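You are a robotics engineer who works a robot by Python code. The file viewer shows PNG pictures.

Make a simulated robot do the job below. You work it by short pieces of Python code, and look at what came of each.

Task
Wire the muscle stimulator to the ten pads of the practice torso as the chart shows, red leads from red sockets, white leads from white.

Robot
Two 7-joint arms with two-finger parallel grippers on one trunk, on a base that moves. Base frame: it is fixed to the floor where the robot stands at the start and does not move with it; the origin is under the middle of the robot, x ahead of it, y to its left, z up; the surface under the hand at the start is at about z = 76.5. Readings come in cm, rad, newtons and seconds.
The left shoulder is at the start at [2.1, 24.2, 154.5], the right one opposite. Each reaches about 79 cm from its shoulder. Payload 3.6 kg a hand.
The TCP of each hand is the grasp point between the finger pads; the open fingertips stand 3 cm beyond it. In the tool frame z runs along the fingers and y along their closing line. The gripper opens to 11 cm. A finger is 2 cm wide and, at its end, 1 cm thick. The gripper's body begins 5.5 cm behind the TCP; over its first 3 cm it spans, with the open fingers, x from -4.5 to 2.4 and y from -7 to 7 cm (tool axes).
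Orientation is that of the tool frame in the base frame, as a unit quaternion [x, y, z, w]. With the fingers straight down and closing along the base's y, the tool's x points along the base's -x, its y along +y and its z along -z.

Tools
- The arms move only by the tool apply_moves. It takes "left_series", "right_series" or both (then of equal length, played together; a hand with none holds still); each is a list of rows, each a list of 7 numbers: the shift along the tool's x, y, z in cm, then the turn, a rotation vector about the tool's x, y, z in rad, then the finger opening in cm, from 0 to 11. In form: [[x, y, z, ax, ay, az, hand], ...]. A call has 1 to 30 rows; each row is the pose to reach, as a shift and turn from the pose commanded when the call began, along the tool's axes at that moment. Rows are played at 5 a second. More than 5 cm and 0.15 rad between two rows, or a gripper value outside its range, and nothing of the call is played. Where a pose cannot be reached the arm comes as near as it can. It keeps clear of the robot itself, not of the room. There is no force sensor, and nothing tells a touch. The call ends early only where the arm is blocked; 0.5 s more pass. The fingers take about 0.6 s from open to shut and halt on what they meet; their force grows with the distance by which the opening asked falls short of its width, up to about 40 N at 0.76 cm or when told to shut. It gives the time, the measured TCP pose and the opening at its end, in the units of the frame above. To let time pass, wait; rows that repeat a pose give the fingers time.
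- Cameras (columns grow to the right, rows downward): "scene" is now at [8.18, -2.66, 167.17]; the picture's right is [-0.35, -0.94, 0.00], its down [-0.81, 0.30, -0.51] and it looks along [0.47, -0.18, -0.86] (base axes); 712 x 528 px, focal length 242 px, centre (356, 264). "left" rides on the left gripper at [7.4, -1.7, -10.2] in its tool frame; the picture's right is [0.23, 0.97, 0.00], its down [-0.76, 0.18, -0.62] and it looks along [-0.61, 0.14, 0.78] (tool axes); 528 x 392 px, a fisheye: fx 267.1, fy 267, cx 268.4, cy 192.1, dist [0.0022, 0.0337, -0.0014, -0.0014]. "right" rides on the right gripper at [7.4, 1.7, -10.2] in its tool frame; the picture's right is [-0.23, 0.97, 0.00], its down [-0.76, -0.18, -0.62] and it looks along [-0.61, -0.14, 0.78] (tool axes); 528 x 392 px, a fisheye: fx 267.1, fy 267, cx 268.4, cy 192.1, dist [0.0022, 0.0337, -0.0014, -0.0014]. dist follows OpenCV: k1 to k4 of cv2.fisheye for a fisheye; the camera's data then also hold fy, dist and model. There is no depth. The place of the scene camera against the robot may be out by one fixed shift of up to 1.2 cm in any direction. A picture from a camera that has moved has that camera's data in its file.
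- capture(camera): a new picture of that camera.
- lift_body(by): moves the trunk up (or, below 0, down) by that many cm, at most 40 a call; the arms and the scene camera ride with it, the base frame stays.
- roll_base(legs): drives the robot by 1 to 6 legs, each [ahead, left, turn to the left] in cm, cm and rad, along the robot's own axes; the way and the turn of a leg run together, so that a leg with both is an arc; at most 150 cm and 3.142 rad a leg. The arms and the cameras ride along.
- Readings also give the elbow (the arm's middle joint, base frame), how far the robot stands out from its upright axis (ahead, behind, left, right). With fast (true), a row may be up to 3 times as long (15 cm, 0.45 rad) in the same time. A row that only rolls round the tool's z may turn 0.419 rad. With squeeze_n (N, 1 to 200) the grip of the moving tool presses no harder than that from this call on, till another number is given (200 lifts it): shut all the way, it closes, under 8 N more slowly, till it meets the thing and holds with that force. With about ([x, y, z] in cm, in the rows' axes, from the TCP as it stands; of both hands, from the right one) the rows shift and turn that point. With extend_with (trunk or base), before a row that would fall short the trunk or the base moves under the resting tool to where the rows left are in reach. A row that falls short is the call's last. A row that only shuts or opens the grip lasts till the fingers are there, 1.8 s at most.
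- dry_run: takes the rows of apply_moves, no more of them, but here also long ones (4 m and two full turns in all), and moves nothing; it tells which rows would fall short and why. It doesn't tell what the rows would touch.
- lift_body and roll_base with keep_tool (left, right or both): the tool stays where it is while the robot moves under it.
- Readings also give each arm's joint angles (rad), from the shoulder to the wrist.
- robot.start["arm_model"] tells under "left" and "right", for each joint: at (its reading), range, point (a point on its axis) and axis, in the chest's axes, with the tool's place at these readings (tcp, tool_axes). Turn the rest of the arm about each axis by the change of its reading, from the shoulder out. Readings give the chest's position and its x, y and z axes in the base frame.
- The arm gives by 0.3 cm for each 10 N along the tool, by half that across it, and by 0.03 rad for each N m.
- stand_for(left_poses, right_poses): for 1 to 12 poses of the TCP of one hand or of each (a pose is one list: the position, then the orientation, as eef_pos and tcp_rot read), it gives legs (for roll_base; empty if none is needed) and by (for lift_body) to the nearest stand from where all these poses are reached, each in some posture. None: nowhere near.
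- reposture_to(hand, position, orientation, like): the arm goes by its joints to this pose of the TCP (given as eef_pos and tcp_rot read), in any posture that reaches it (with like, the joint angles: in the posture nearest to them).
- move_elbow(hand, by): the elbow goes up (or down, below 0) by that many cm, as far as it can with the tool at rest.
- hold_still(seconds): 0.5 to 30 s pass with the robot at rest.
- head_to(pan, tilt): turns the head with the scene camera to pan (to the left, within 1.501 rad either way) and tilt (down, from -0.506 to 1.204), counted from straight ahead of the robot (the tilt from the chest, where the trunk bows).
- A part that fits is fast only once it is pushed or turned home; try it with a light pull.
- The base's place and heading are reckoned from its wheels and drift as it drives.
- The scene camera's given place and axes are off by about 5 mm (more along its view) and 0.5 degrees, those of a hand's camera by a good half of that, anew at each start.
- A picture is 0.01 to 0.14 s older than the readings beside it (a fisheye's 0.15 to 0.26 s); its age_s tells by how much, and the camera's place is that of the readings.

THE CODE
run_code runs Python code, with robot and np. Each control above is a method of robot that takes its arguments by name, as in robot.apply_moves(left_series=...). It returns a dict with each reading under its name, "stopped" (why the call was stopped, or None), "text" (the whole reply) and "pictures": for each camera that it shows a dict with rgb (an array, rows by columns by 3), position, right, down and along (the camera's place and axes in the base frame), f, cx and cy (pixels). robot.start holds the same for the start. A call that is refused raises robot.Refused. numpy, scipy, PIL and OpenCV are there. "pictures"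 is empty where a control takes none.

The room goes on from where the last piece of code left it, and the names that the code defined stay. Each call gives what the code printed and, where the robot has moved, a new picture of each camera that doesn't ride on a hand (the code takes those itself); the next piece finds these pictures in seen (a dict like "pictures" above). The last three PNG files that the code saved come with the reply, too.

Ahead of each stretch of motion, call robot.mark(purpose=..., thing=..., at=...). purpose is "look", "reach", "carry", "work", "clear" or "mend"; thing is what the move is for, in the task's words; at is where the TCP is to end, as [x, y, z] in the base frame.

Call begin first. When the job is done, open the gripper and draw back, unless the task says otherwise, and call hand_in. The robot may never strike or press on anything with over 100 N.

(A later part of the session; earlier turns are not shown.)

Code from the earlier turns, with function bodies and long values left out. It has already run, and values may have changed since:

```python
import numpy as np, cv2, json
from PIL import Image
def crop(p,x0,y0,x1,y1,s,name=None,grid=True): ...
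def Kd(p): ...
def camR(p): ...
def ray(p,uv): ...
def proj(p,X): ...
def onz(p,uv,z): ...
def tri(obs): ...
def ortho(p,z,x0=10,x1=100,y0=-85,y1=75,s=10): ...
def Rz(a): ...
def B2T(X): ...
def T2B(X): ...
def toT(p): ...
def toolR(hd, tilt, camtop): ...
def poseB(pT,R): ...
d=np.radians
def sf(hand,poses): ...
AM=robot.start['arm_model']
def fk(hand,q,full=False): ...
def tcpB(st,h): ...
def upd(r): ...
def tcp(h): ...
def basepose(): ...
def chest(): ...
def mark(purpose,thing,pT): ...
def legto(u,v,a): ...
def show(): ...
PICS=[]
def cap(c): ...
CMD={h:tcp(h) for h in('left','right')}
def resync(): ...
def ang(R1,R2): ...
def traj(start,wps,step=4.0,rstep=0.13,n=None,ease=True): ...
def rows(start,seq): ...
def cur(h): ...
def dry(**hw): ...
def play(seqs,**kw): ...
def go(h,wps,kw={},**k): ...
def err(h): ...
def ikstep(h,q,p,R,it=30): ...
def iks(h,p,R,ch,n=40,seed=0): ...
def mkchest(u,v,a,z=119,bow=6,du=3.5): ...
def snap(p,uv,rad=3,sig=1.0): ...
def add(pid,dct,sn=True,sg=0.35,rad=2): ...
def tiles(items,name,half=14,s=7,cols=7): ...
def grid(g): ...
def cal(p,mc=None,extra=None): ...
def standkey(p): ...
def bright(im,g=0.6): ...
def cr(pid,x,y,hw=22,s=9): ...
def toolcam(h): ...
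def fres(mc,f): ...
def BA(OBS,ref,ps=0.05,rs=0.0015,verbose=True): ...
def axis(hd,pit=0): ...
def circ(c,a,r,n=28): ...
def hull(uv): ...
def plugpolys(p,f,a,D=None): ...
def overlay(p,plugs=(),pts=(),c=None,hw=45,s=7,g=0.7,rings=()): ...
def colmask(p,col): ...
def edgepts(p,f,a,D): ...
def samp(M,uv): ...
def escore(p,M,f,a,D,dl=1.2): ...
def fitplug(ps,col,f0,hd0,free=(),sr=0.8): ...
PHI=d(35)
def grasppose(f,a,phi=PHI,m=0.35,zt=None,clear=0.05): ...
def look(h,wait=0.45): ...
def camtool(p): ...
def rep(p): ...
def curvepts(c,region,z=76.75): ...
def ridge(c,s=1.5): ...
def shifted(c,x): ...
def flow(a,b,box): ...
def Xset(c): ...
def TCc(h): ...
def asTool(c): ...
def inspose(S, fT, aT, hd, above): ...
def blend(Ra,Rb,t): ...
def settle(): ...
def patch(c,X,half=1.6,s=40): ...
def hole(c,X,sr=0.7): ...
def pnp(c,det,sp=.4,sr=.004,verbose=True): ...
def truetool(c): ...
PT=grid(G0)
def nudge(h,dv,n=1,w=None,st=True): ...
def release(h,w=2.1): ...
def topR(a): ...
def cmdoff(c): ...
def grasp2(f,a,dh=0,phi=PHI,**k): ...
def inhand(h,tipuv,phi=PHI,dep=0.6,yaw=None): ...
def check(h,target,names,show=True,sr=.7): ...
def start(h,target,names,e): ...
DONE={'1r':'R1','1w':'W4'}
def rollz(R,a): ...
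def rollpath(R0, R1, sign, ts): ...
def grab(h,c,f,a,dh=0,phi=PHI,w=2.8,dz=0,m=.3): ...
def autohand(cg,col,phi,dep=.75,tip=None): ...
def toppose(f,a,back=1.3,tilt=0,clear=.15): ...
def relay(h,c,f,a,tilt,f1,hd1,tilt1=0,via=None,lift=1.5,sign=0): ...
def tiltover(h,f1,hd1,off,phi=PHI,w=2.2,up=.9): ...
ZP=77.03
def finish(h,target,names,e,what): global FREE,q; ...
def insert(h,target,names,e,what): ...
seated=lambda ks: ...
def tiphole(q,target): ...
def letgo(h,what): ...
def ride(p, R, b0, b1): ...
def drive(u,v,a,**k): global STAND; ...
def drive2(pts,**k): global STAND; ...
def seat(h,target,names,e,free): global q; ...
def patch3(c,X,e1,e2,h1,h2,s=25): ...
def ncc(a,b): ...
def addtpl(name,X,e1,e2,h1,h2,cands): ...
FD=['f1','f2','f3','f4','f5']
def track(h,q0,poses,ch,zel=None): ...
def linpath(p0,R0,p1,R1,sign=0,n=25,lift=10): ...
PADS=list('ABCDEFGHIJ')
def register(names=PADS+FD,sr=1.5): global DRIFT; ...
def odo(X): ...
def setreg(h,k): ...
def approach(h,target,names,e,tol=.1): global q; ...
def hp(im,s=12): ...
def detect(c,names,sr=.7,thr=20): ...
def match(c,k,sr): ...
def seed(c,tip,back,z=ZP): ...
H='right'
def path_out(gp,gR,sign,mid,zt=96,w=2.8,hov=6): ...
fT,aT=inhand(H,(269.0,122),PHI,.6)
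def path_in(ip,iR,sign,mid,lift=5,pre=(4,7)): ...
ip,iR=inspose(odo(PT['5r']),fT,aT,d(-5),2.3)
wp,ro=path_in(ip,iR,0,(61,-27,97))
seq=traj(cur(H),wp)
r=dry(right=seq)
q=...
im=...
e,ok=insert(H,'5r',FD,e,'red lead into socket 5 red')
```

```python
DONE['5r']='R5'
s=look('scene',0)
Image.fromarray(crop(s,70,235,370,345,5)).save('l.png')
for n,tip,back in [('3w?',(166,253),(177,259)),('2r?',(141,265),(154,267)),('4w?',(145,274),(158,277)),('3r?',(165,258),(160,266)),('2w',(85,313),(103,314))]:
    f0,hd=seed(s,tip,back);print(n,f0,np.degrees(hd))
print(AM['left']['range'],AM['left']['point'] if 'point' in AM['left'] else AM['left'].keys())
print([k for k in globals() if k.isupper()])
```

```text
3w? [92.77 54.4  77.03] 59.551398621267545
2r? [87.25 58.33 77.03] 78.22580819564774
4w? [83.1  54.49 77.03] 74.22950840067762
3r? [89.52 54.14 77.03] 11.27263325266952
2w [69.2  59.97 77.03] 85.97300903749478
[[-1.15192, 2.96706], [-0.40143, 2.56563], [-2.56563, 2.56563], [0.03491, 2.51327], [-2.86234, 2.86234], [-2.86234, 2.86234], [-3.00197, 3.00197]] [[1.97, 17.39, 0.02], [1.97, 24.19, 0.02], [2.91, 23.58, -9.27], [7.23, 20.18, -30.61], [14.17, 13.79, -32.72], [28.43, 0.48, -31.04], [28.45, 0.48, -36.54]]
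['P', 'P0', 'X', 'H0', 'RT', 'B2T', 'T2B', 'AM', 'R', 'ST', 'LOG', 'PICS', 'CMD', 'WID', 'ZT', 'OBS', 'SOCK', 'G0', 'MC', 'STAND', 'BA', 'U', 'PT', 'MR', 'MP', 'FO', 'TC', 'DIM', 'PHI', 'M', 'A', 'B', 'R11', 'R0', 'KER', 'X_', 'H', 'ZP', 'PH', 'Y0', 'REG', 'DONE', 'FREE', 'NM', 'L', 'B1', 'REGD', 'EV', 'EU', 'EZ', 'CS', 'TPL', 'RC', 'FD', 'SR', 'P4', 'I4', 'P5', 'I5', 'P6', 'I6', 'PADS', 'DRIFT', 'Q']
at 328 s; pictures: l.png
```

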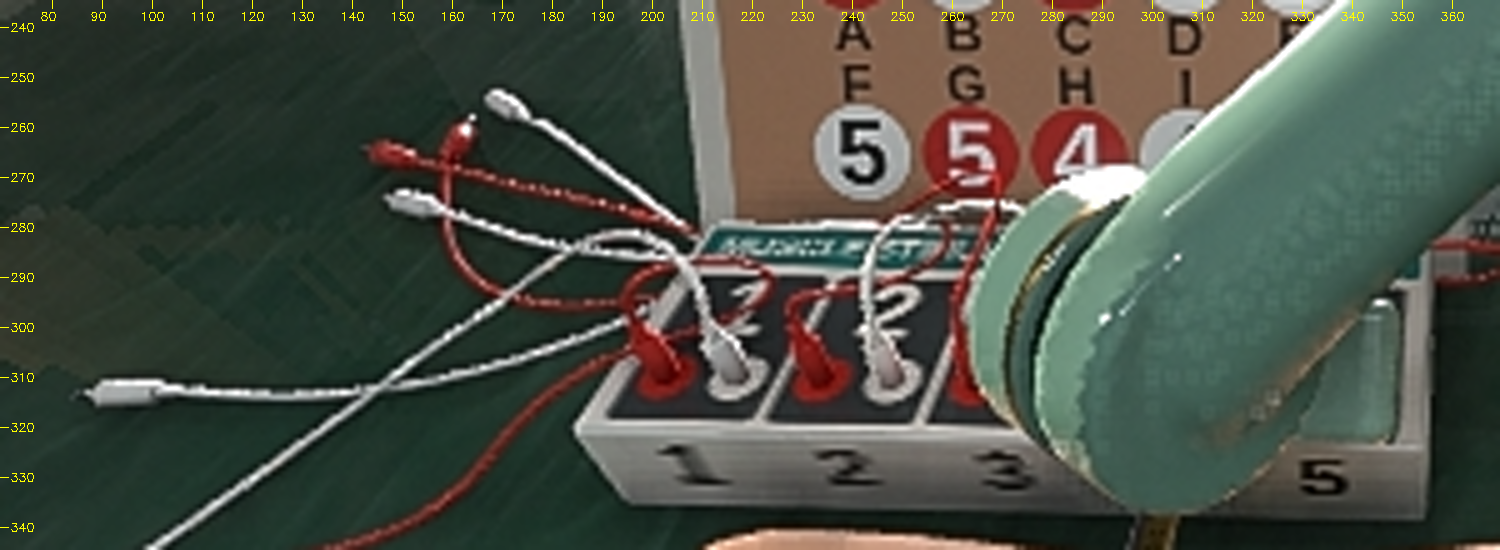

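```python
fT0,aT0=inhand('left',(270,117),PHI,.65)
picks={'3r':((89.5,54.1),11),'3w':((92.8,54.4),46),'2w':((69.2,60),75),'1r':((52.6,71),75),'1w':((44,66),95),'4w':((83.1,54.5),62),'2r':((87.2,58.3),65)}
PO={k:grasppose(np.array([*v[0],ZP]),axis(d(v[1]))) for k,v in picks.items()}
for k in 'ABCDEIJ': PO[k]=inspose(PT[k],fT0,aT0,d(-15),0)
lo,hi=np.array(AM['left']['range']).T
def feas(h,p,R,ch,n=14):
    lo,hi=np.array(AM[h]['range']).T
    out=[(min((q-lo).min(),(hi-q).min()),q,el) for q,el in iks(h,p,R,ch,n) if q[5]<0 and el[2]>92]
    return max(out,key=lambda x:x[0]) if out else None
import time;t0=time.time()
for st in [(12,22,-30),(12,28,-40),(12,16,-20),(12,34,-45)]:
    ch=mkchest(st[0],st[1],d(st[2]),111,13,7.9);sh=ch[0]+ch[1]@[1.97,24.19,0]
    print(st,'sh',sh,{k:(round(float(np.linalg.norm(p-R[:,2]*19-sh))),(lambda x:None if x is None else round(float(x[0]),2))(feas('left',p,R,ch))) for k,(p,R) in PO.items()},time.time()-t0)
```

```text
(12, 22, -30) sh [ 32.6   38.04 110.56] {'3r': (45, 0.88), '3w': (51, 1.22), '2w': (38, 0.49), '1r': (30, 0.2), '1w': (26, 0.07), '4w': (46, 0.74), '2r': (51, 0.95), 'A': (19, None), 'B': (25, None), 'C': (31, None), 'D': (37, None), 'E': (43, None), 'I': (36, None), 'J': (42, None)} 9.525001525878906
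(12, 28, -40) sh [ 35.07  40.22 110.56] {'3r': (43, 0.75), '3w': (49, 1.08), '2w': (36, 0.45), '1r': (27, 0.11), '1w': (24, 0.0), '4w': (44, 0.63), '2r': (49, 0.82), 'A': (21, None), 'B': (27, None), 'C': (32, None), 'D': (39, None), 'E': (45, None), 'I': (39, None), 'J': (45, None)} 18.50825333595276
(12, 16, -20) sh [ 29.5   35.37 110.56] {'3r': (49, 1.06), '3w': (55, 1.04), '2w': (41, 0.46), '1r': (33, 0.32), '1w': (29, 0.17), '4w': (49, 0.86), '2r': (54, 1.07), 'A': (19, None), 'B': (24, None), 'C': (29, None), 'D': (35, 0.0), 'E': (41, None), 'I': (34, None), 'J': (40, None)} 27.130921125411987
(12, 34, -45) sh [ 36.05  44.16 110.56] {'3r': (41, 0.67), '3w': (48, 1.04), '2w': (35, 0.42), '1r': (25, 0.04), '1w': (23, None), '4w': (44, 0.44), '2r': (48, 0.67), 'A': (24, None), 'B': (30, None), 'C': (36, None), 'D': (42, None), 'E': (48, None), 'I': (42, None), 'J': (49, None)} 35.93212938308716
at 328 s; pictures: none, as the robot has not moved
```

```python
SEEDS=[[1.52,.46,-1.55,1.98,1.58,-2.25,2.75],[2.21,.18,-2.21,1.94,1.67,-1.49,2.69],[1.94,2.1,-1.4,2.43,1.85,-2.09,2.0],[1.2,1.0,-1.2,1.9,1.5,-2.2,2.2],[1.3,.8,-1.3,1.2,1.3,-2.2,0.5],[1.8,1.2,-1.8,2.0,1.8,-1.9,2.3]]
def feas(h,p,R,ch):
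    lo,hi=np.array(AM[h]['range']).T;cp,cR=ch;out=[]
    for q0 in SEEDS:
        q_,e_=ikstep(h,np.array(q0,float),(np.array(p)-cp)@cR,cR.T@R,40)
        el=cp+cR@fk(h,q_,True)[2][3]
        if e_<2e-3 and q_[5]<0 and el[2]>92: out.append((min((q_-lo).min(),(hi-q_).min()),q_,el))
    return max(out,key=lambda x:x[0]) if out else None
fm=lambda x:None if x is None else round(float(x[0]),2)
for st,z,bow,du in [((6,22,-25),111,13,7.9),((4,26,-30),111,13,7.9),((10,26,-25),119,6,3.5),((8,30,-30),125,2,1),((6,16,-10),119,6,3.5)]:
    ch=mkchest(st[0],st[1],d(st[2]),z,bow,du);sh=ch[0]+ch[1]@[1.97,24.19,0]
    print(st,'sh',sh,{k:(round(float(np.linalg.norm(PO[k][0]-PO[k][1][:,2]*19-sh))),fm(feas('left',*PO[k],ch))) for k in picks})
    for hd in (0,-20,-40):
        print('   ',hd,{k:fm(feas('left',*inspose(PT[k],fT0,aT0,d(hd),0),ch)) for k in 'ABCDEIJ'})
```

```text
(6, 22, -25) sh [ 25.12  39.77 110.56] {'3r': (51, 0.84), '3w': (58, 0.67), '2w': (44, 0.7), '1r': (33, 0.34), '1w': (30, 0.22), '4w': (53, 1.03), '2r': (58, 0.72)}
    0 {'A': None, 'B': 0.0, 'C': 0.1, 'D': 0.22, 'E': 0.24, 'I': 0.0, 'J': 0.0}
    -20 {'A': None, 'B': 0.17, 'C': 0.38, 'D': 0.5, 'E': 0.39, 'I': 0.19, 'J': 0.25}
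    -40 {'A': None, 'B': 0.1, 'C': 0.29, 'D': 0.5, 'E': 0.54, 'I': 0.37, 'J': 0.39}
(4, 26, -30) sh [ 24.6   42.04 110.56] {'3r': (51, 0.87), '3w': (59, 0.6), '2w': (45, 0.7), '1r': (33, 0.33), '1w': (30, 0.21), '4w': (54, 1.01), '2r': (58, 0.66)}
    0 {'A': None, 'B': 0.05, 'C': 0.16, 'D': 0.29, 'E': 0.27, 'I': 0.05, 'J': 0.07}
    -20 {'A': 0.06, 'B': 0.25, 'C': 0.47, 'D': 0.57, 'E': 0.41, 'I': 0.26, 'J': 0.29}
    -40 {'A': 0.01, 'B': 0.18, 'C': 0.37, 'D': 0.6, 'E': 0.56, 'I': 0.47, 'J': 0.42}
(10, 26, -25) sh [ 25.17  45.62 118.79] {'3r': (54, 0.73), '3w': (62, None), '2w': (49, 0.72), '1r': (37, 0.51), '1w': (35, 0.43), '4w': (57, 0.77), '2r': (61, None)}
    0 {'A': None, 'B': 0.07, 'C': 0.21, 'D': 0.25, 'E': 0.01, 'I': 0.02, 'J': None}
    -20 {'A': 0.27, 'B': 0.47, 'C': 0.58, 'D': 0.4, 'E': 0.19, 'I': 0.28, 'J': 0.09}
    -40 {'A': 0.21, 'B': 0.38, 'C': 0.59, 'D': 0.54, 'E': 0.35, 'I': 0.42, 'J': 0.24}
(8, 30, -30) sh [ 22.67  49.46 124.93] {'3r': (60, 0.44), '3w': (67, None), '2w': (55, 0.92), '1r': (43, 0.77), '1w': (42, 0.69), '4w': (63, None), '2r': (67, None)}
    0 {'A': 0.36, 'B': 0.43, 'C': 0.4, 'D': 0.15, 'E': None, 'I': 0.09, 'J': None}
    -20 {'A': 0.57, 'B': 0.74, 'C': 0.55, 'D': 0.34, 'E': 0.04, 'I': 0.26, 'J': 0.02}
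    -40 {'A': 0.5, 'B': 0.68, 'C': 0.68, 'D': 0.49, 'E': 0.25, 'I': 0.41, 'J': 0.2}
(6, 16, -10) sh [ 15.58  38.87 118.79] {'3r': (64, None), '3w': (70, None), '2w': (57, 0.85), '1r': (45, 0.88), '1w': (43, 0.62), '4w': (65, None), '2r': (70, None)}
    0 {'A': 0.42, 'B': 0.59, 'C': 0.5, 'D': 0.3, 'E': 0.08, 'I': 0.24, 'J': 0.05}
    -20 {'A': 0.34, 'B': 0.48, 'C': 0.64, 'D': 0.44, 'E': 0.24, 'I': 0.38, 'J': 0.19}
    -40 {'A': 0.34, 'B': 0.45, 'C': 0.61, 'D': 0.57, 'E': 0.37, 'I': 0.52, 'J': 0.33}
at 328 s; pictures: none, as the robot has not moved
```

```python
for st,z,bow,du in [((5,30,-32),111,13,7.9),((6,32,-30),111,13,7.9),((6,30,-25),111,13,7.9)]:
    ch=mkchest(st[0],st[1],d(st[2]),z,bow,du);sh=ch[0]+ch[1]@[1.97,24.19,0]
    print(st,'sh',sh,{k:(round(float(np.linalg.norm(PO[k][0]-PO[k][1][:,2]*19-sh))),fm(feas('left',*PO[k],ch))) for k in picks})
    for hd in (-20,-35):
        print('   ',hd,{k:fm(feas('left',*inspose(PT[k],fT0,aT0,d(hd),0),ch)) for k in 'ABCDEIJ'})
H='right';p0,R0=CMD[H];hv=R0[:,2]*[1,1,0];hv/=np.linalg.norm(hv)
for pk,hd in[((54,-22,100),20),((50,-36,100),30),((46,-48,100),0)]:
    Rp=toolR(d(hd),d(30),False)
    wp=[(p0-hv*1.9+[0,0,2.6],R0,2.0),(p0-hv*4+[0,-1,9],R0,2.0),(np.array(pk,float),Rp,2.8)]
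    print(pk,dry(right=traj(cur(H),wp))[:200])
```

```text
(5, 30, -32) sh [ 26.15  45.31 110.56] {'3r': (50, 0.9), '3w': (58, 0.76), '2w': (44, 0.6), '1r': (31, 0.25), '1w': (28, 0.16), '4w': (53, 0.88), '2r': (57, 0.81)}
    -20 {'A': 0.13, 'B': 0.34, 'C': 0.45, 'D': 0.52, 'E': 0.33, 'I': 0.23, 'J': 0.2}
    -35 {'A': 0.07, 'B': 0.26, 'C': 0.48, 'D': 0.62, 'E': 0.44, 'I': 0.47, 'J': 0.31}
(6, 32, -30) sh [ 26.6   48.04 110.56] {'3r': (49, 0.87), '3w': (57, 0.78), '2w': (43, 0.49), '1r': (30, 0.21), '1w': (28, 0.15), '4w': (53, 0.81), '2r': (57, 0.83)}
    -20 {'A': 0.21, 'B': 0.36, 'C': 0.48, 'D': 0.4, 'E': 0.2, 'I': 0.25, 'J': 0.08}
    -35 {'A': 0.14, 'B': 0.34, 'C': 0.57, 'D': 0.51, 'E': 0.32, 'I': 0.36, 'J': 0.19}
(6, 30, -25) sh [ 25.12  47.77 110.56] {'3r': (50, 0.83), '3w': (59, 0.61), '2w': (45, 0.5), '1r': (31, 0.26), '1w': (29, 0.18), '4w': (54, 0.87), '2r': (58, 0.68)}
    -20 {'A': 0.23, 'B': 0.44, 'C': 0.52, 'D': 0.34, 'E': 0.14, 'I': 0.2, 'J': 0.02}
    -35 {'A': 0.16, 'B': 0.36, 'C': 0.59, 'D': 0.45, 'E': 0.26, 'I': 0.31, 'J': 0.14}
(54, -22, 100) right hand would fall short: row 8, 9, 10, 11 (row 8: joint 4 at its end (1 is at the shoulder); short by 1.1 cm and 0.017 rad; the last pose is in reach with the trunk moved by -20.0 cm; with extend_
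(50, -36, 100) right hand would fall short: row 10, 11, 12, 13, 14, 15, 16, 17 (row 10: joint 4 at its end (1 is at the shoulder); short by 2.1 cm and 0.035 rad; the last pose is in reach with the trunk moved by -15
(46, -48, 100) right hand would fall short: row 11, 12, 13, 14, 15, 16, 17, 18, 19, 20, 21 (row 11: joint 4 at its end (1 is at the shoulder); short by 1.6 cm and 0.0 rad; the last pose is in reach with the trunk mo
at 328 s; pictures: scene
```

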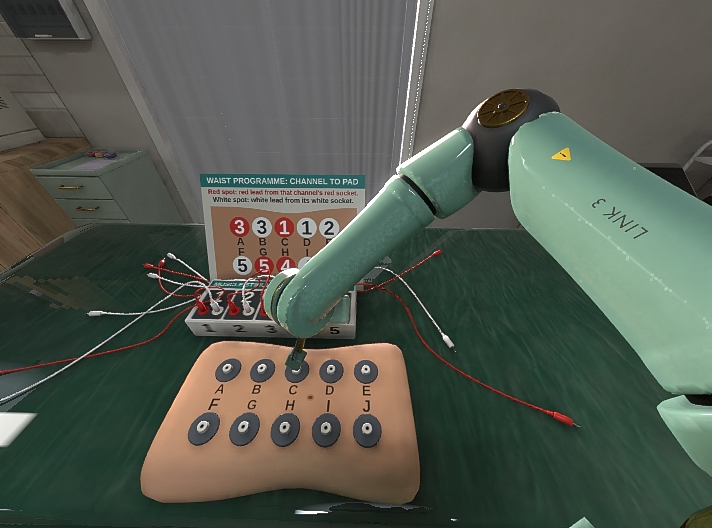

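```python
pk=np.array((62,-30,99.));Rp=toolR(d(15),d(15),False)
wp=[(p0-hv*1.9+[0,0,2.6],R0,2.0),(p0-hv*4+[0,-1,9],R0,2.0),(pk,Rp,2.8)]
r=dry(right=traj(cur(H),wp));print(r[:200])
if 'every row' in r:
    p0,R0,wp0,hv=letgo(H,'red lead in socket 5 red');mark('clear','red lead in socket 5 red',pk)
    go(H,wp);show()
    b0=basepose();b1=np.array([5,30.5,d(-31)])
    print('left ends',ride(*CMD['left'],b1,b0)[0],'right ends',ride(*CMD['right'],b1,b0)[0],legto(*b1))
```

```text
every row is in reach
right at [ 61.88 -30.24  99.01] err [-0.12 -0.24  0.01] rot [0.29 0.01 0.05] w 2.73 q [ 2.53  1.51 -2.08  2.3   2.15 -1.86  1.46] elb [ 42.74 -56.28 112.77]
t 332.5 base [10.82 -9.3   0.34] chest [ 18.21  -6.45 111.4 ] bow 12.8 out [44.1, 28.1, 58.9, 61.9]
left [ 19.44  52.63 101.21] w 2.86 q [ 1.95  2.09 -1.42  2.43  1.84 -2.08  2.  ] elbow [-10.12  39.14 109.36]
right [ 61.88 -30.24  99.01] w 2.73 q [ 2.53  1.51 -2.08  2.3   2.15 -1.86  1.46] elbow [ 42.74 -56.28 112.77]
left ends [ 58.52  62.94 101.14] right ends [ 21.33 -22.24  99.  ] [-10.012599513193098, 40.343088234203194, -0.8860520681182421]
at 332 s; pictures: scene
```

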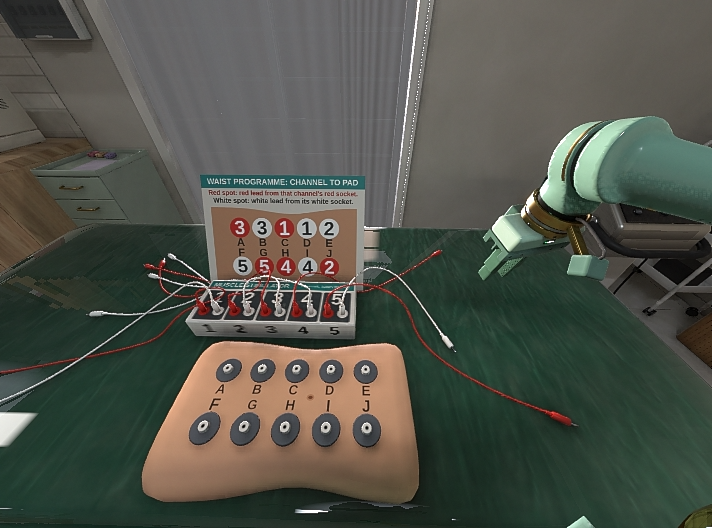

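```python
S_R=look('scene',0)
mark('reach','free plug of the red lead from socket 3',np.array([58.5,63,101]))
drive(5,30.5,d(-31));upd(robot.head_to(pan=0.62,tilt=0.7));settle()
s=register(PADS,sr=2.5);show()
Image.fromarray(s['rgb']).resize((1424,1056),Image.LANCZOS).save('s.png')
```

```text
drift [ 0.11 -0.64] -1.0 {'A': 0.2, 'B': 0.1, 'C': 0.1, 'D': 0.1, 'E': 0.1, 'F': 0.1, 'G': 0.1, 'H': 0.0, 'I': 0.1, 'J': 0.1}
t 338.0 base [ 5.13 29.94 -0.54] chest [ 11.91  25.83 111.37] bow 12.8 out [44.1, 29.8, 58.9, 61.9]
left [ 58.57  62.4  101.13] w 2.86 q [ 1.95  2.09 -1.42  2.43  1.84 -2.08  2.  ] elbow [ 29.42  76.72 109.57]
right [ 21.25 -23.06  98.99] w 2.73 q [ 2.53  1.5  -2.08  2.3   2.15 -1.86  1.46] elbow [-10.76 -24.64 113.17]
at 338 s; pictures: scene, s.png
```

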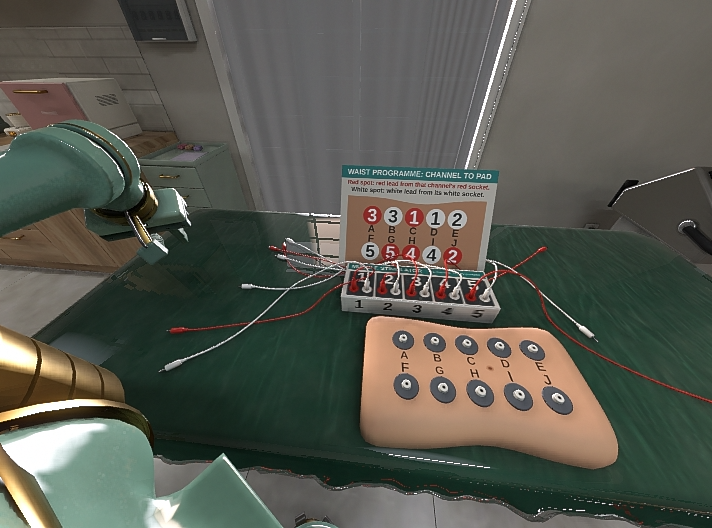

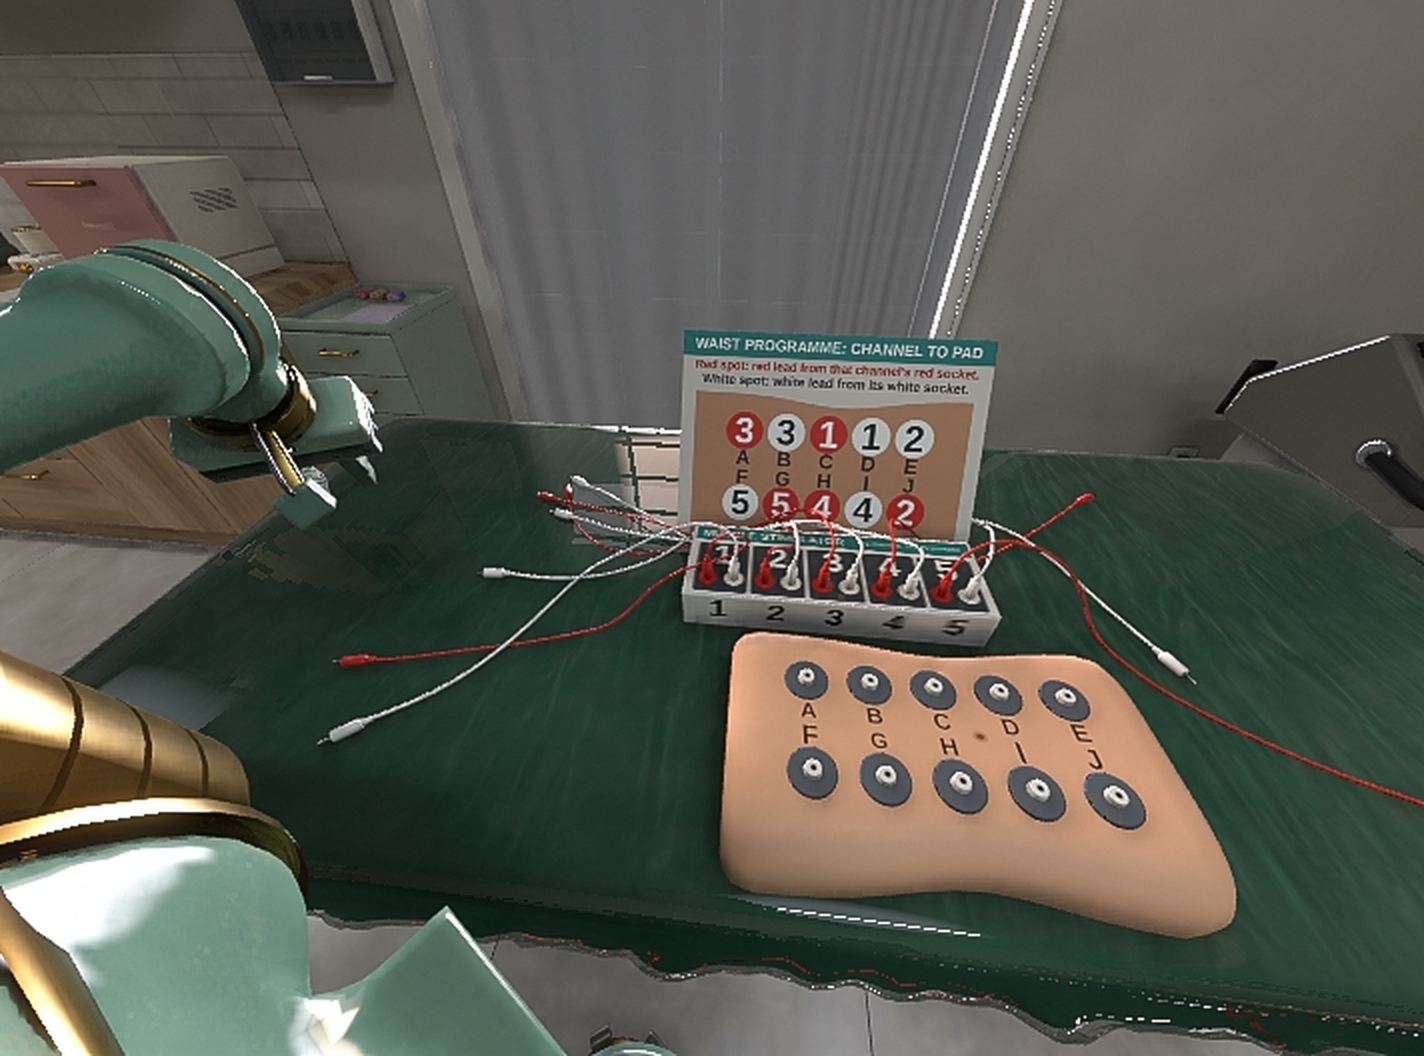

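```python
S_L=s
Image.fromarray(crop(s,230,225,470,315,7)).save('s.png')
c=look('left',0)
Image.fromarray(cv2.resize(c['rgb'],None,fx=2.5,fy=2.5,interpolation=cv2.INTER_CUBIC)).save('l.png')
```

```text
at 338 s; pictures: s.png, l.png
```

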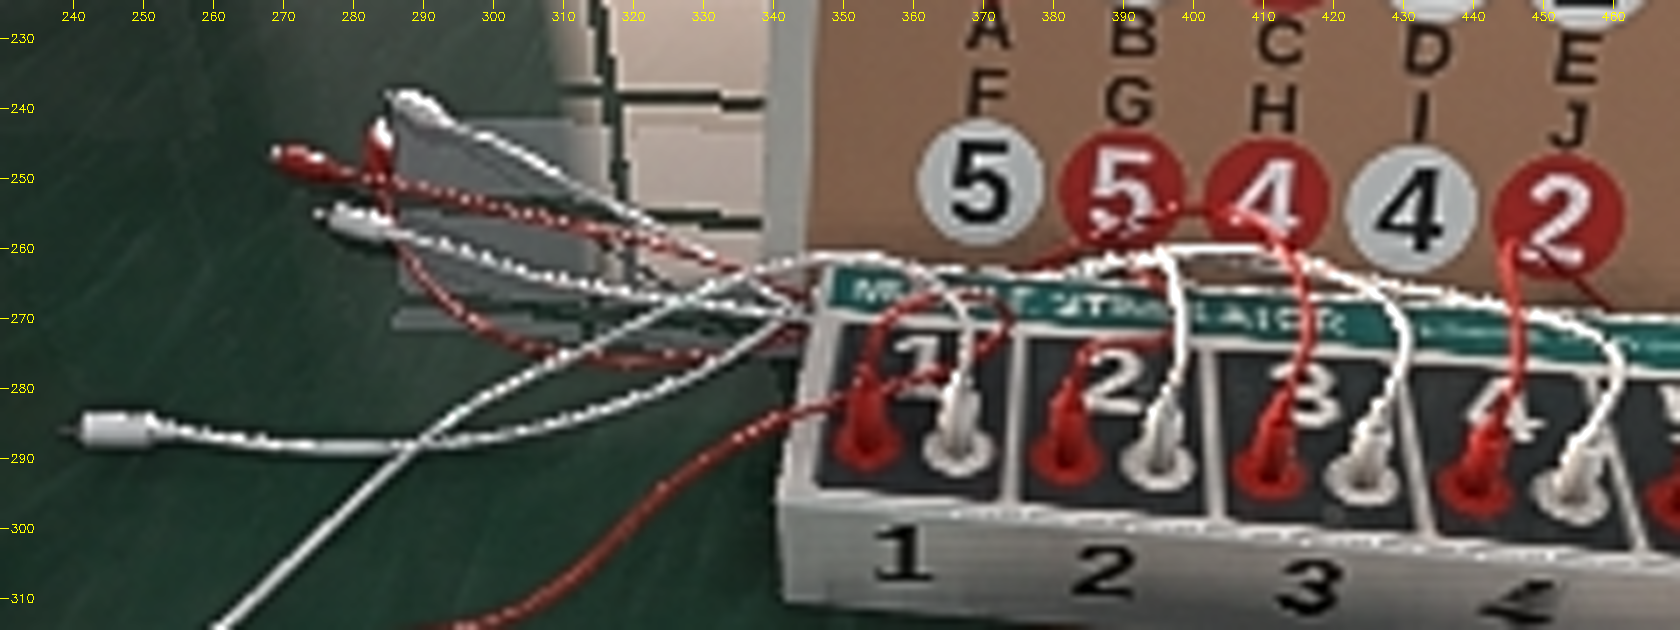

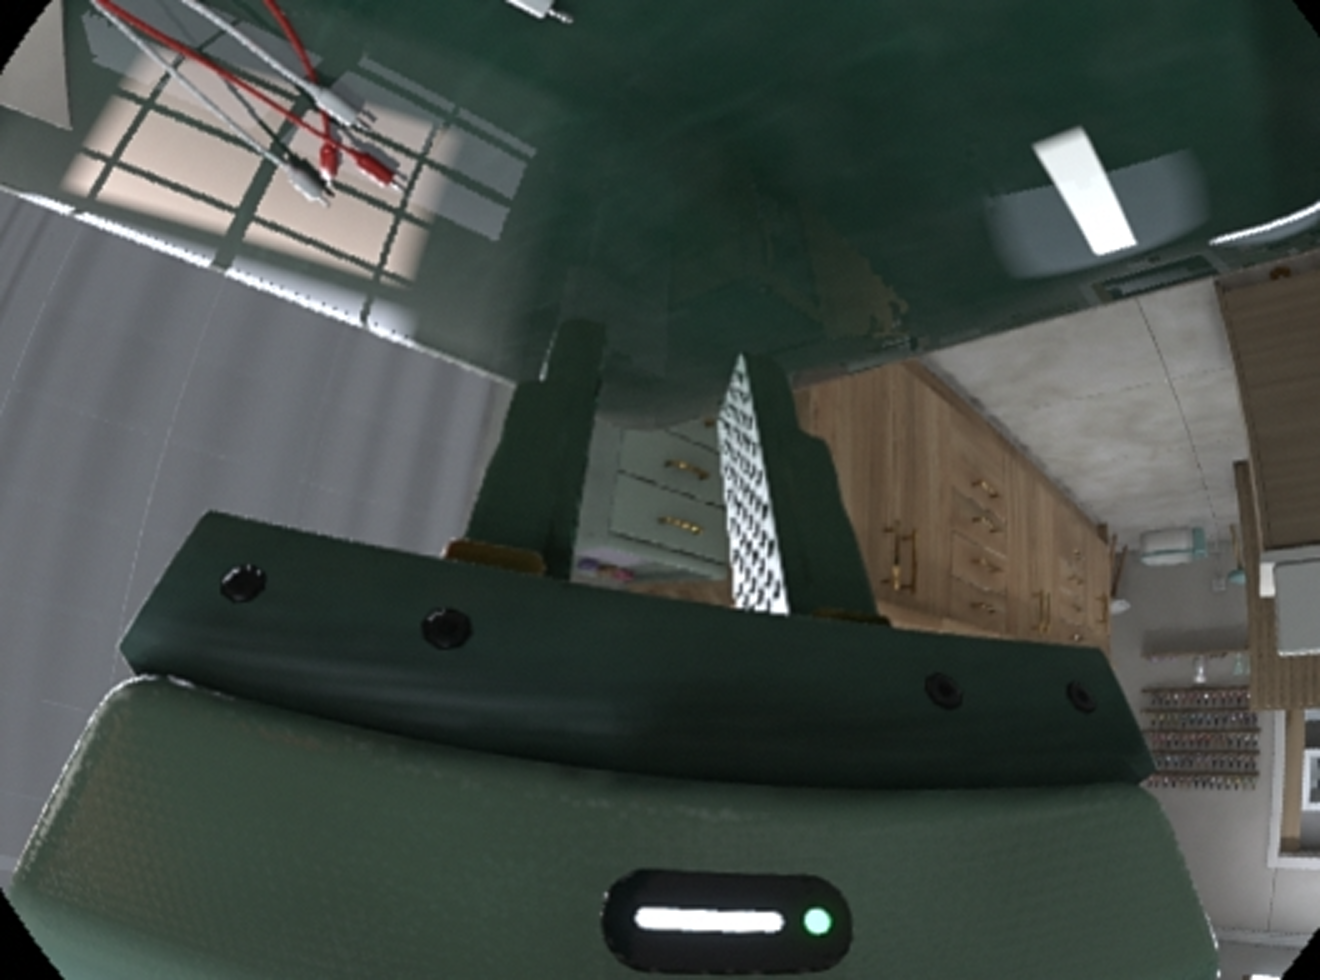

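```python
Image.fromarray(crop(c,20,0,200,100,8)).save('l.png')
print(len(PICS),[ (p['id'],p['cam']) for p in (PICS.values() if isinstance(PICS,dict) else PICS)][-120:] )
```

```text
131 [(11, 'left'), (12, 'left'), (13, 'left'), (14, 'left'), (15, 'left'), (16, 'left'), (17, 'left'), (18, 'right'), (19, 'scene'), (20, 'left'), (21, 'left'), (22, 'left'), (23, 'left'), (24, 'left'), (25, 'left'), (26, 'left'), (27, 'left'), (28, 'scene'), (29, 'left'), (30, 'scene'), (31, 'left'), (32, 'left'), (33, 'left'), (34, 'left'), (35, 'left'), (36, 'left'), (37, 'left'), (38, 'left'), (39, 'left'), (40, 'scene'), (41, 'left'), (42, 'left'), (43, 'left'), (44, 'left'), (45, 'left'), (46, 'left'), (47, 'left'), (48, 'scene'), (49, 'left'), (50, 'left'), (51, 'left'), (52, 'left'), (53, 'left'), (54, 'left'), (55, 'left'), (56, 'left'), (57, 'left'), (58, 'left'), (59, 'left'), (60, 'left'), (61, 'left'), (62, 'left'), (63, 'left'), (64, 'left'), (65, 'left'), (66, 'left'), (67, 'left'), (68, 'left'), (69, 'scene'), (70, 'left'), (71, 'left'), (72, 'left'), (73, 'left'), (74, 'left'), (75, 'left'), (76, 'left'), (77, 'left'), (78, 'left'), (79, 'left'), (80, 'scene'), (81, 'left'), (82, 'left'), (83, 'left'), (84, 'left'), (85, 'left'), (86, 'left'), (87, 'left'), (88, 'left'), (89, 'left'), (90, 'left'), (91, 'left'), (92, 'left'), (93, 'left'), (94, 'left'), (95, 'left'), (96, 'scene'), (97, 'right'), (98, 'right'), (99, 'right'), (100, 'right'), (101, 'scene'), (102, 'right'), (103, 'right'), (104, 'right'), (105, 'right'), (106, 'right'), (107, 'right'), (108, 'right'), (109, 'right'), (110, 'right'), (111, 'right'), (112, 'right'), (113, 'right'), (114, 'right'), (115, 'right'), (116, 'right'), (117, 'right'), (118, 'right'), (119, 'scene'), (120, 'right'), (121, 'right'), (122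, 'right'), (123, 'right'), (124, 'right'), (125, 'right'), (126, 'right'), (127, 'scene'), (128, 'scene'), (129, 'scene'), (130, 'left')]
at 338 s; pictures: l.png
```

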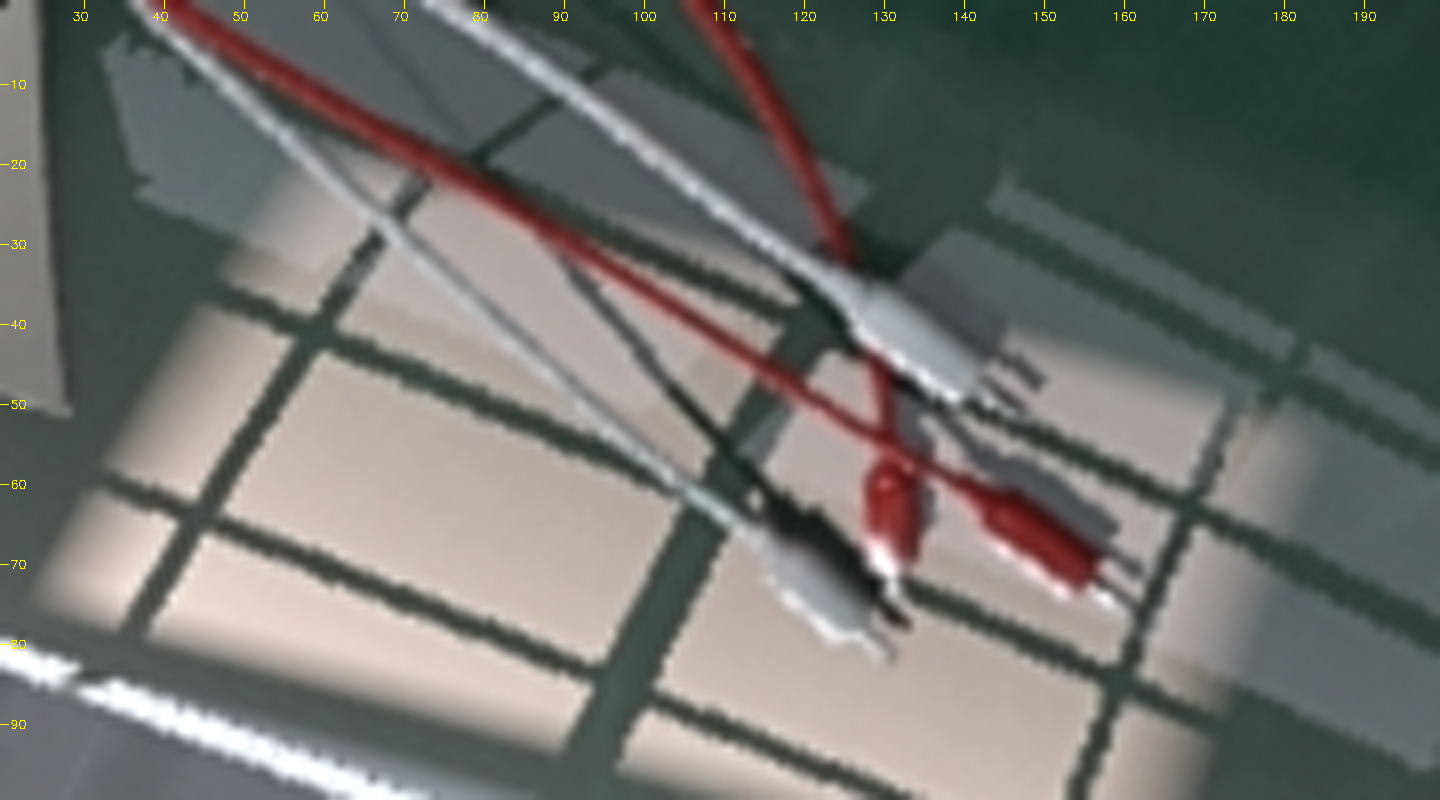

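```python
PL=list(PICS.values()) if isinstance(PICS,dict) else PICS
ims=[]
for i in (40,48,69,80,96,128):
    p=[x for x in PL if x['id']==i][0];uv=proj(p,[74,38,78])[0]
    x0=int(np.clip(uv[0]-110,0,712-240));y0=int(np.clip(uv[1]-70,0,528-130))
    ims.append(crop(p,x0,y0,x0+240,y0+130,3,grid=False))
Image.fromarray(np.vstack([np.hstack(ims[i:i+2]) for i in (0,2,4)])).save('l.png')
```

```text
at 338 s; pictures: l.png
```

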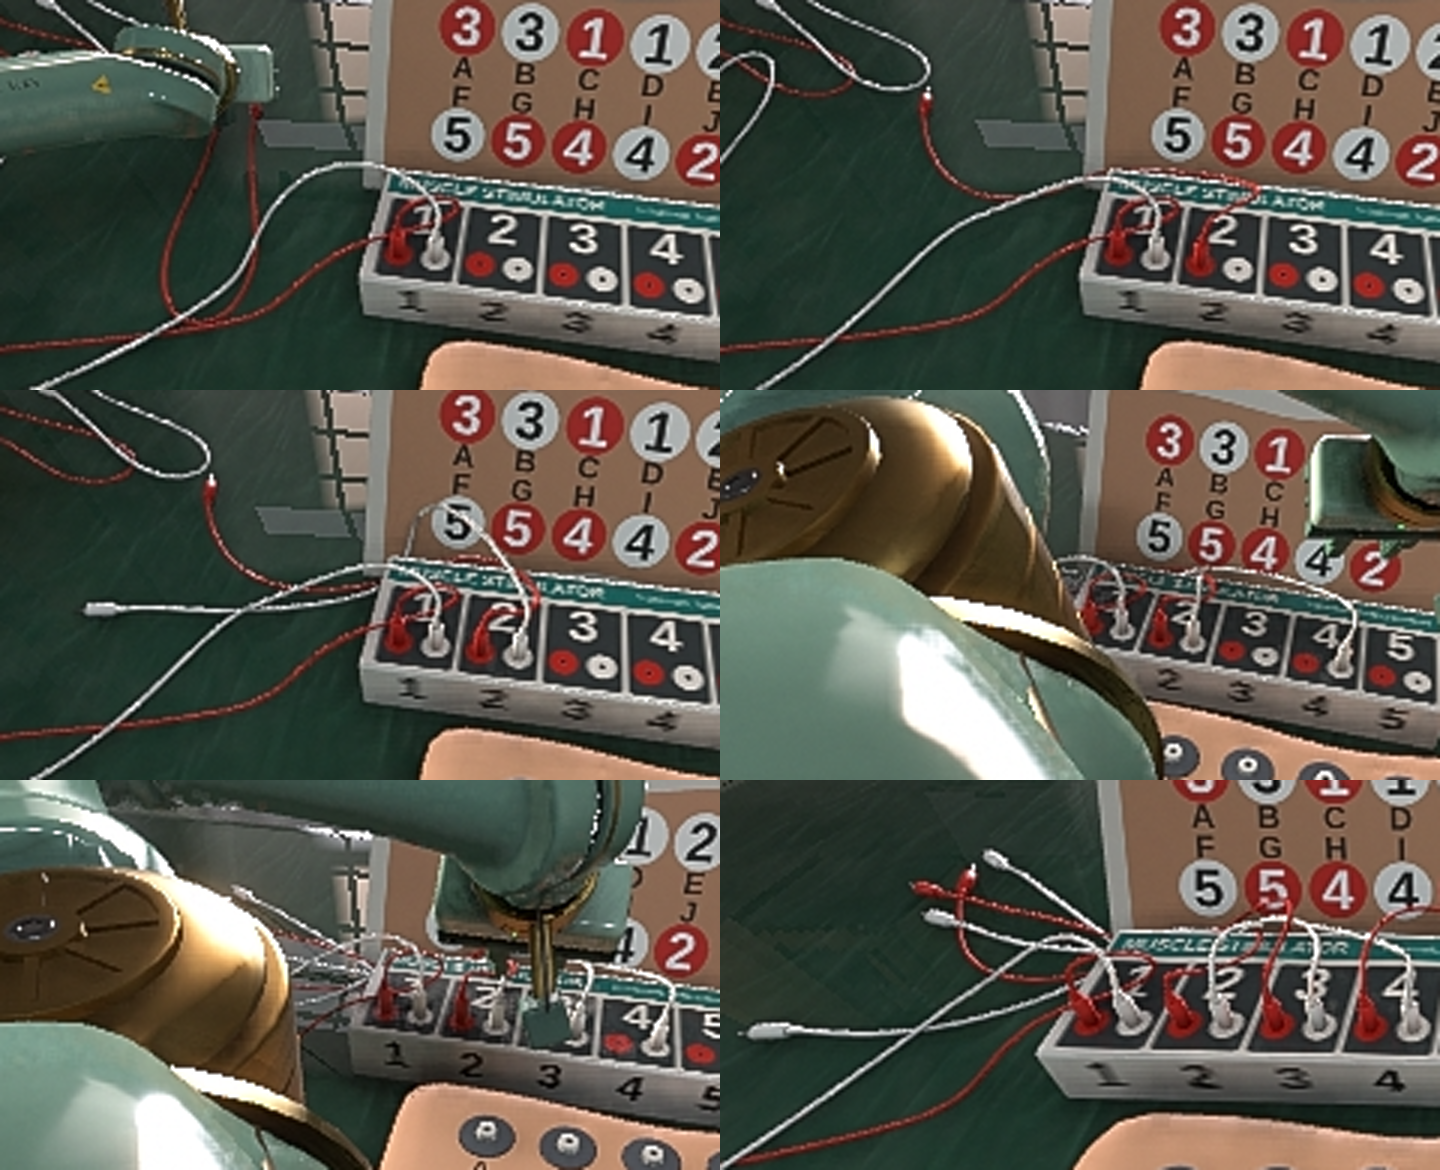

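```python
FE={}
for n,col,tip,back in [('3r','r',(161,75),(143,63)),('3w','w',(131,82),(114,67)),('4w','w',(148,51),(127,38)),('2r','r',(132,77),(130,57))]:
    f0,hd=seed(c,tip,back);print(n,f0,np.degrees(hd).round(0));FE[n]=fitplug([c,S_L],col,f0,hd,sr=.4) if col=='r' else (f0,axis(hd))
def chartclear(p,R):
    w=p-R[:,2]*19;z=np.arange(76.5,104,.25);E=np.c_[78+.53*(z-76.5),np.full(len(z),35.5),z];E=np.array([odo(x) for x in E]);return np.linalg.norm(E-w,axis=1).min().round(1),w
H='left';f,a=FE['3r'];gp,gR=grasp2(f,a,d(-22));print(gp,chartclear(gp,gR),chartclear(gp+[0,0,6],gR))
p0,R0=CMD[H];Rs,ro=rollpath(R0,gR,1,[.45,.92]);print(np.degrees(ro))
wp=[(np.array([72,62,98.]),Rs[0],2.8),(gp+[-1.5,1,9],Rs[1],2.8),(gp+[0,0,6],gR,2.8)]
seq=traj(cur(H),wp+[(gp,gR,2.8)]);print(len(seq),dry(left=seq)[:300],[chartclear(p,R)[0] for p,R,_ in seq])
```

```text
3r [87.59 58.3  77.03] 75.0
plug [87.59 58.55 77.03] hd 73.5 pit 0.0 score 0.56 {}
3w [93.02 54.25 77.03] 59.0
4w [83.34 54.34 77.03] 79.0
2r [90.74 54.8  77.03] 19.0
plug [89.12 54.24 77.03] hd 11.0 pit 0.0 score 0.42 {}
[86.05 55.65 78.98] (np.float64(12.3), array([76.36, 43.47, 89.88])) (np.float64(14.3), array([76.36, 43.47, 95.88]))
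163.30144179582783
26 every row is in reach [np.float64(49.4), np.float64(48.1), np.float64(46.7), np.float64(45.3), np.float64(43.9), np.float64(42.5), np.float64(41.2), np.float64(39.9), np.float64(38.6), np.float64(37.3), np.float64(36.1), np.float64(34.5), np.float64(32.9), np.float64(31.1), np.float64(29.3), np.float64(27.5), np.float64(25.6), np.float64(23.8), np.float64(22.0), np.float64(20.3), np.float64(18.6), np.float64(17.0), np.float64(15.1), np.float64(13.8), np.float64(12.8), np.float64(12.3)]
at 338 s; pictures: scene
```

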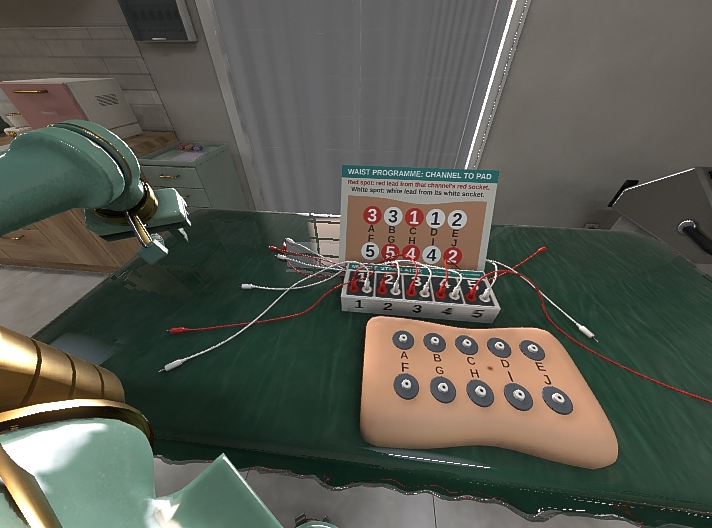

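```python
def hoverlook(col,f,a,sr=1.0):
    global c
    settle();c=look(H,0)
    f,a=fitplug([c],col,f,np.arctan2(a[1],a[0]),sr=sr)
    Image.fromarray(np.hstack([cv2.resize(c['rgb'],None,fx=1.6,fy=1.6)[:627],overlay(c,[(f,a)])[:627]])).save('l.png')
    return f,a
gp,gR=grasp2(f,a,d(-17));Rs,ro=rollpath(R0,gR,1,[.45,.92])
wp=[(np.array([72,62,98.]),Rs[0],2.8),(gp+[-1.5,1,9],Rs[1],2.8),(gp+[0,0,6],gR,2.8)]
mark('reach','free plug of the red lead from socket 3',gp)
go(H,wp);f,a=hoverlook('r',f,a);show()
```

```text
left at [86.11 55.43 85.08] err [-0.06 -0.14  0.1 ] rot [ 0.11  0.33 -0.08] w 2.86 q [ 1.6   0.99 -1.79  1.13  1.19 -1.71 -0.68] elb [ 54.71  56.79 106.87]
plug [87.57 58.56 77.03] hd 70.8 pit 0.0 score 0.56 {}
t 343.8 base [ 5.13 29.94 -0.54] chest [ 11.85  25.88 111.55] bow 12.6 out [61.9, 29.8, 66.6, 61.9]
left [86.07 55.35 85.07] w 2.86 q [ 1.59  0.99 -1.79  1.13  1.19 -1.71 -0.68] elbow [ 54.69  56.89 106.95]
right [ 21.27 -23.06  98.98] w 2.73 q [ 2.52  1.5  -2.08  2.3   2.14 -1.85  1.46] elbow [-11.   -24.65 113.21]
at 344 s; pictures: scene, l.png
```

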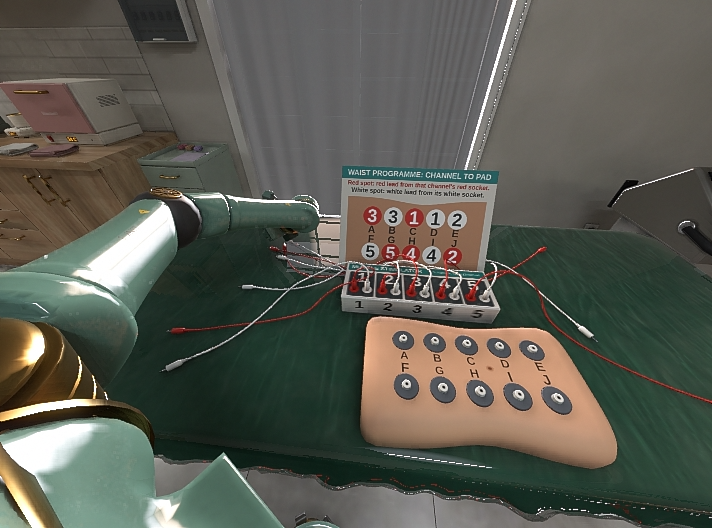

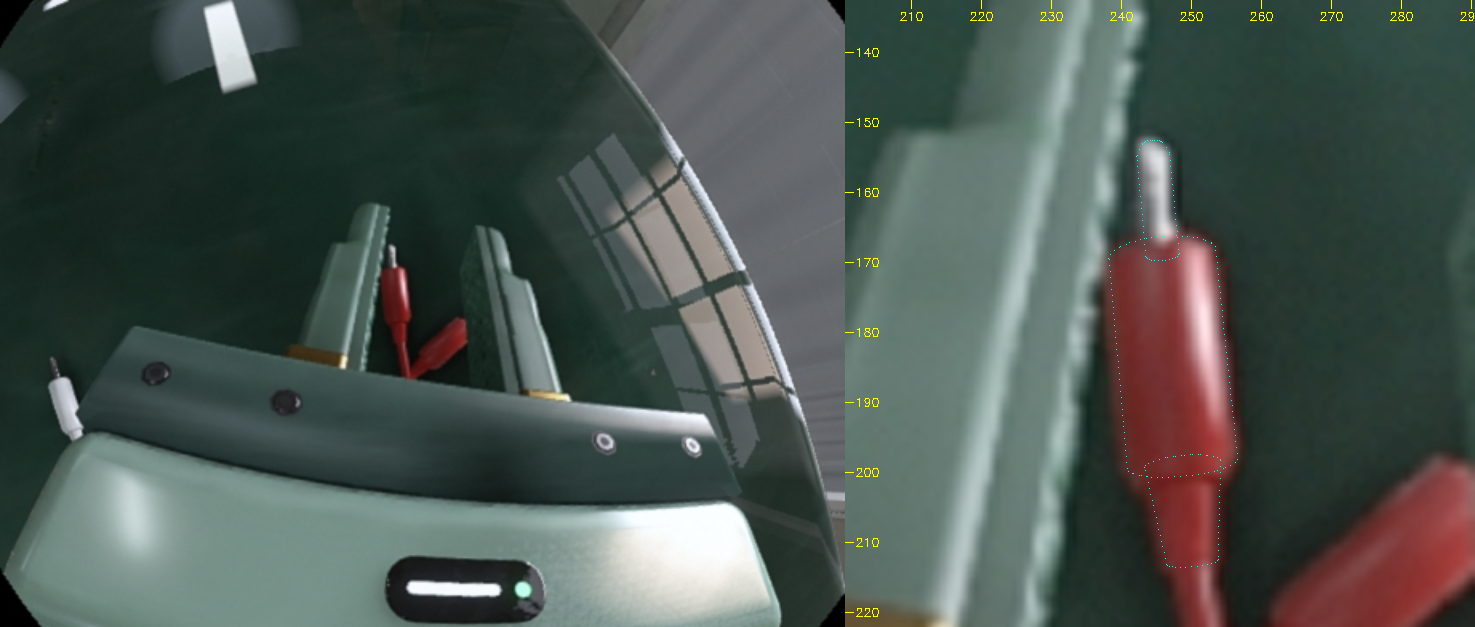

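```python
cg=grab(H,c,f,a,dh=d(-11),w=2.2,m=.3)
fT,aT=autohand(cg,'r',PHI,dep=.65)
```

```text
dz [0.07 0.14 0.02] w 1.05
corner [86.99 57.31 76.51]
tip px [271.9 119.5] f [0.3  0.07 3.63] a [0.57 0.03 0.82]
at 346 s; pictures: scene, r.png
```

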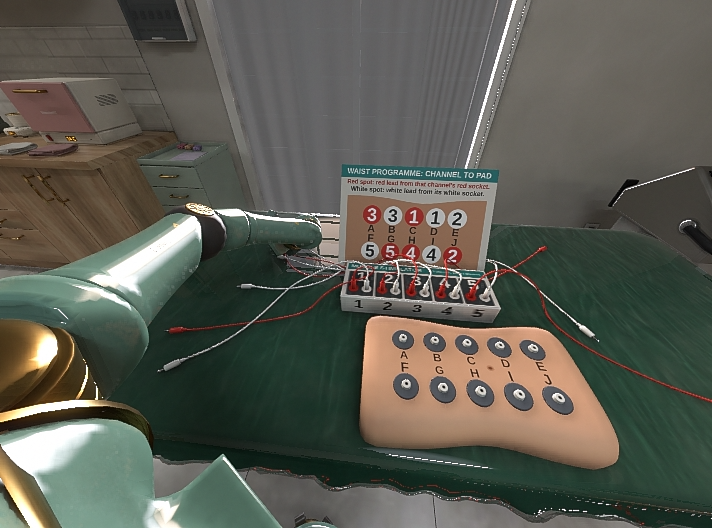

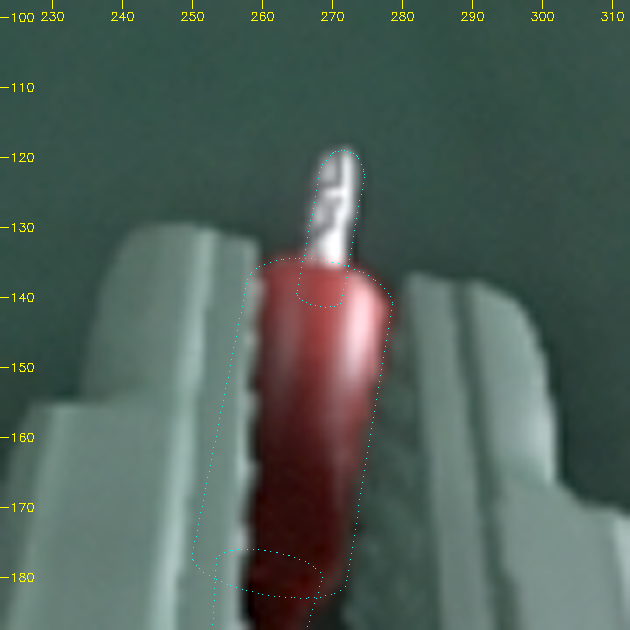

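```python
def path_pad(ip,iR,sign,mids,ts=None,lift=(-1.5,-1.5,6),pre=(1.5,7)):
    p0,R0=CMD[H];hv=iR[:,2]*[1,1,0];hv/=np.linalg.norm(hv)
    ts=ts or list(np.linspace(.05,1,len(mids)+2))
    Rs,ro=rollpath(R0,iR,sign,ts)
    return [(p0+lift,Rs[0],0)]+[(np.array(m_,float),R_,0) for m_,R_ in zip(mids,Rs[1:-1])]+[(ip-hv*pre[0]+[0,0,pre[1]],Rs[-1],0),(ip,iR,0)],ro
def hovercheck(k,names):
    global e,q
    settle();err(H);e,q=check(H,k,names)
    Image.fromarray(overlay(asTool(q),[(fT,aT)],c=(270,143),hw=45,s=7)).save('r.png')
FP=list('ABCDEFGHIJ')
ip,iR=inspose(odo(PT['A']),fT,aT,d(-20),2.3);print(ip)
wp,ro=path_pad(ip,iR,-1,[(77,48,98),(62,33,104)])
seq=traj(cur(H),wp);r=dry(left=seq+[(ip-[0,0,4.6],iR,0)][:0]);print(np.degrees(ro),len(seq),r[:300],min(chartclear(p,R)[0] for p,R,_ in seq))
if 'every row' in r:
    mark('carry','red lead from socket 3 to pad A',ip);setreg(H,'A')
    play({H:seq});hovercheck('A',FP+FD)
```

```text
[50.54 18.27 90.27]
-118.72123474520008 22 every row is in reach 11.1
left at [50.78 18.2  90.35] err [ 0.25 -0.07  0.08] rot [-0.02  0.23 -0.09] w 1.05 q [ 1.92  0.61 -1.88  2.38  1.51 -1.91  2.65] elb [ 57.41  44.96 113.1 ]
pnp ['A', 'B', 'C', 'D', 'E', 'H', 'f1', 'f2', 'f3', 'f4', 'f5'] shift [-0.16 -0.16  0.07] [ 0.24 -0.08  0.22] res [0.22 0.01 0.08 0.15 0.21 0.03 0.26 0.15 0.38 0.37 0.23]
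tip-hole [ 0.14 -0.09  2.47] axis [-0.  0. -1.]
at 351 s; pictures: scene, l.png, r.png
```

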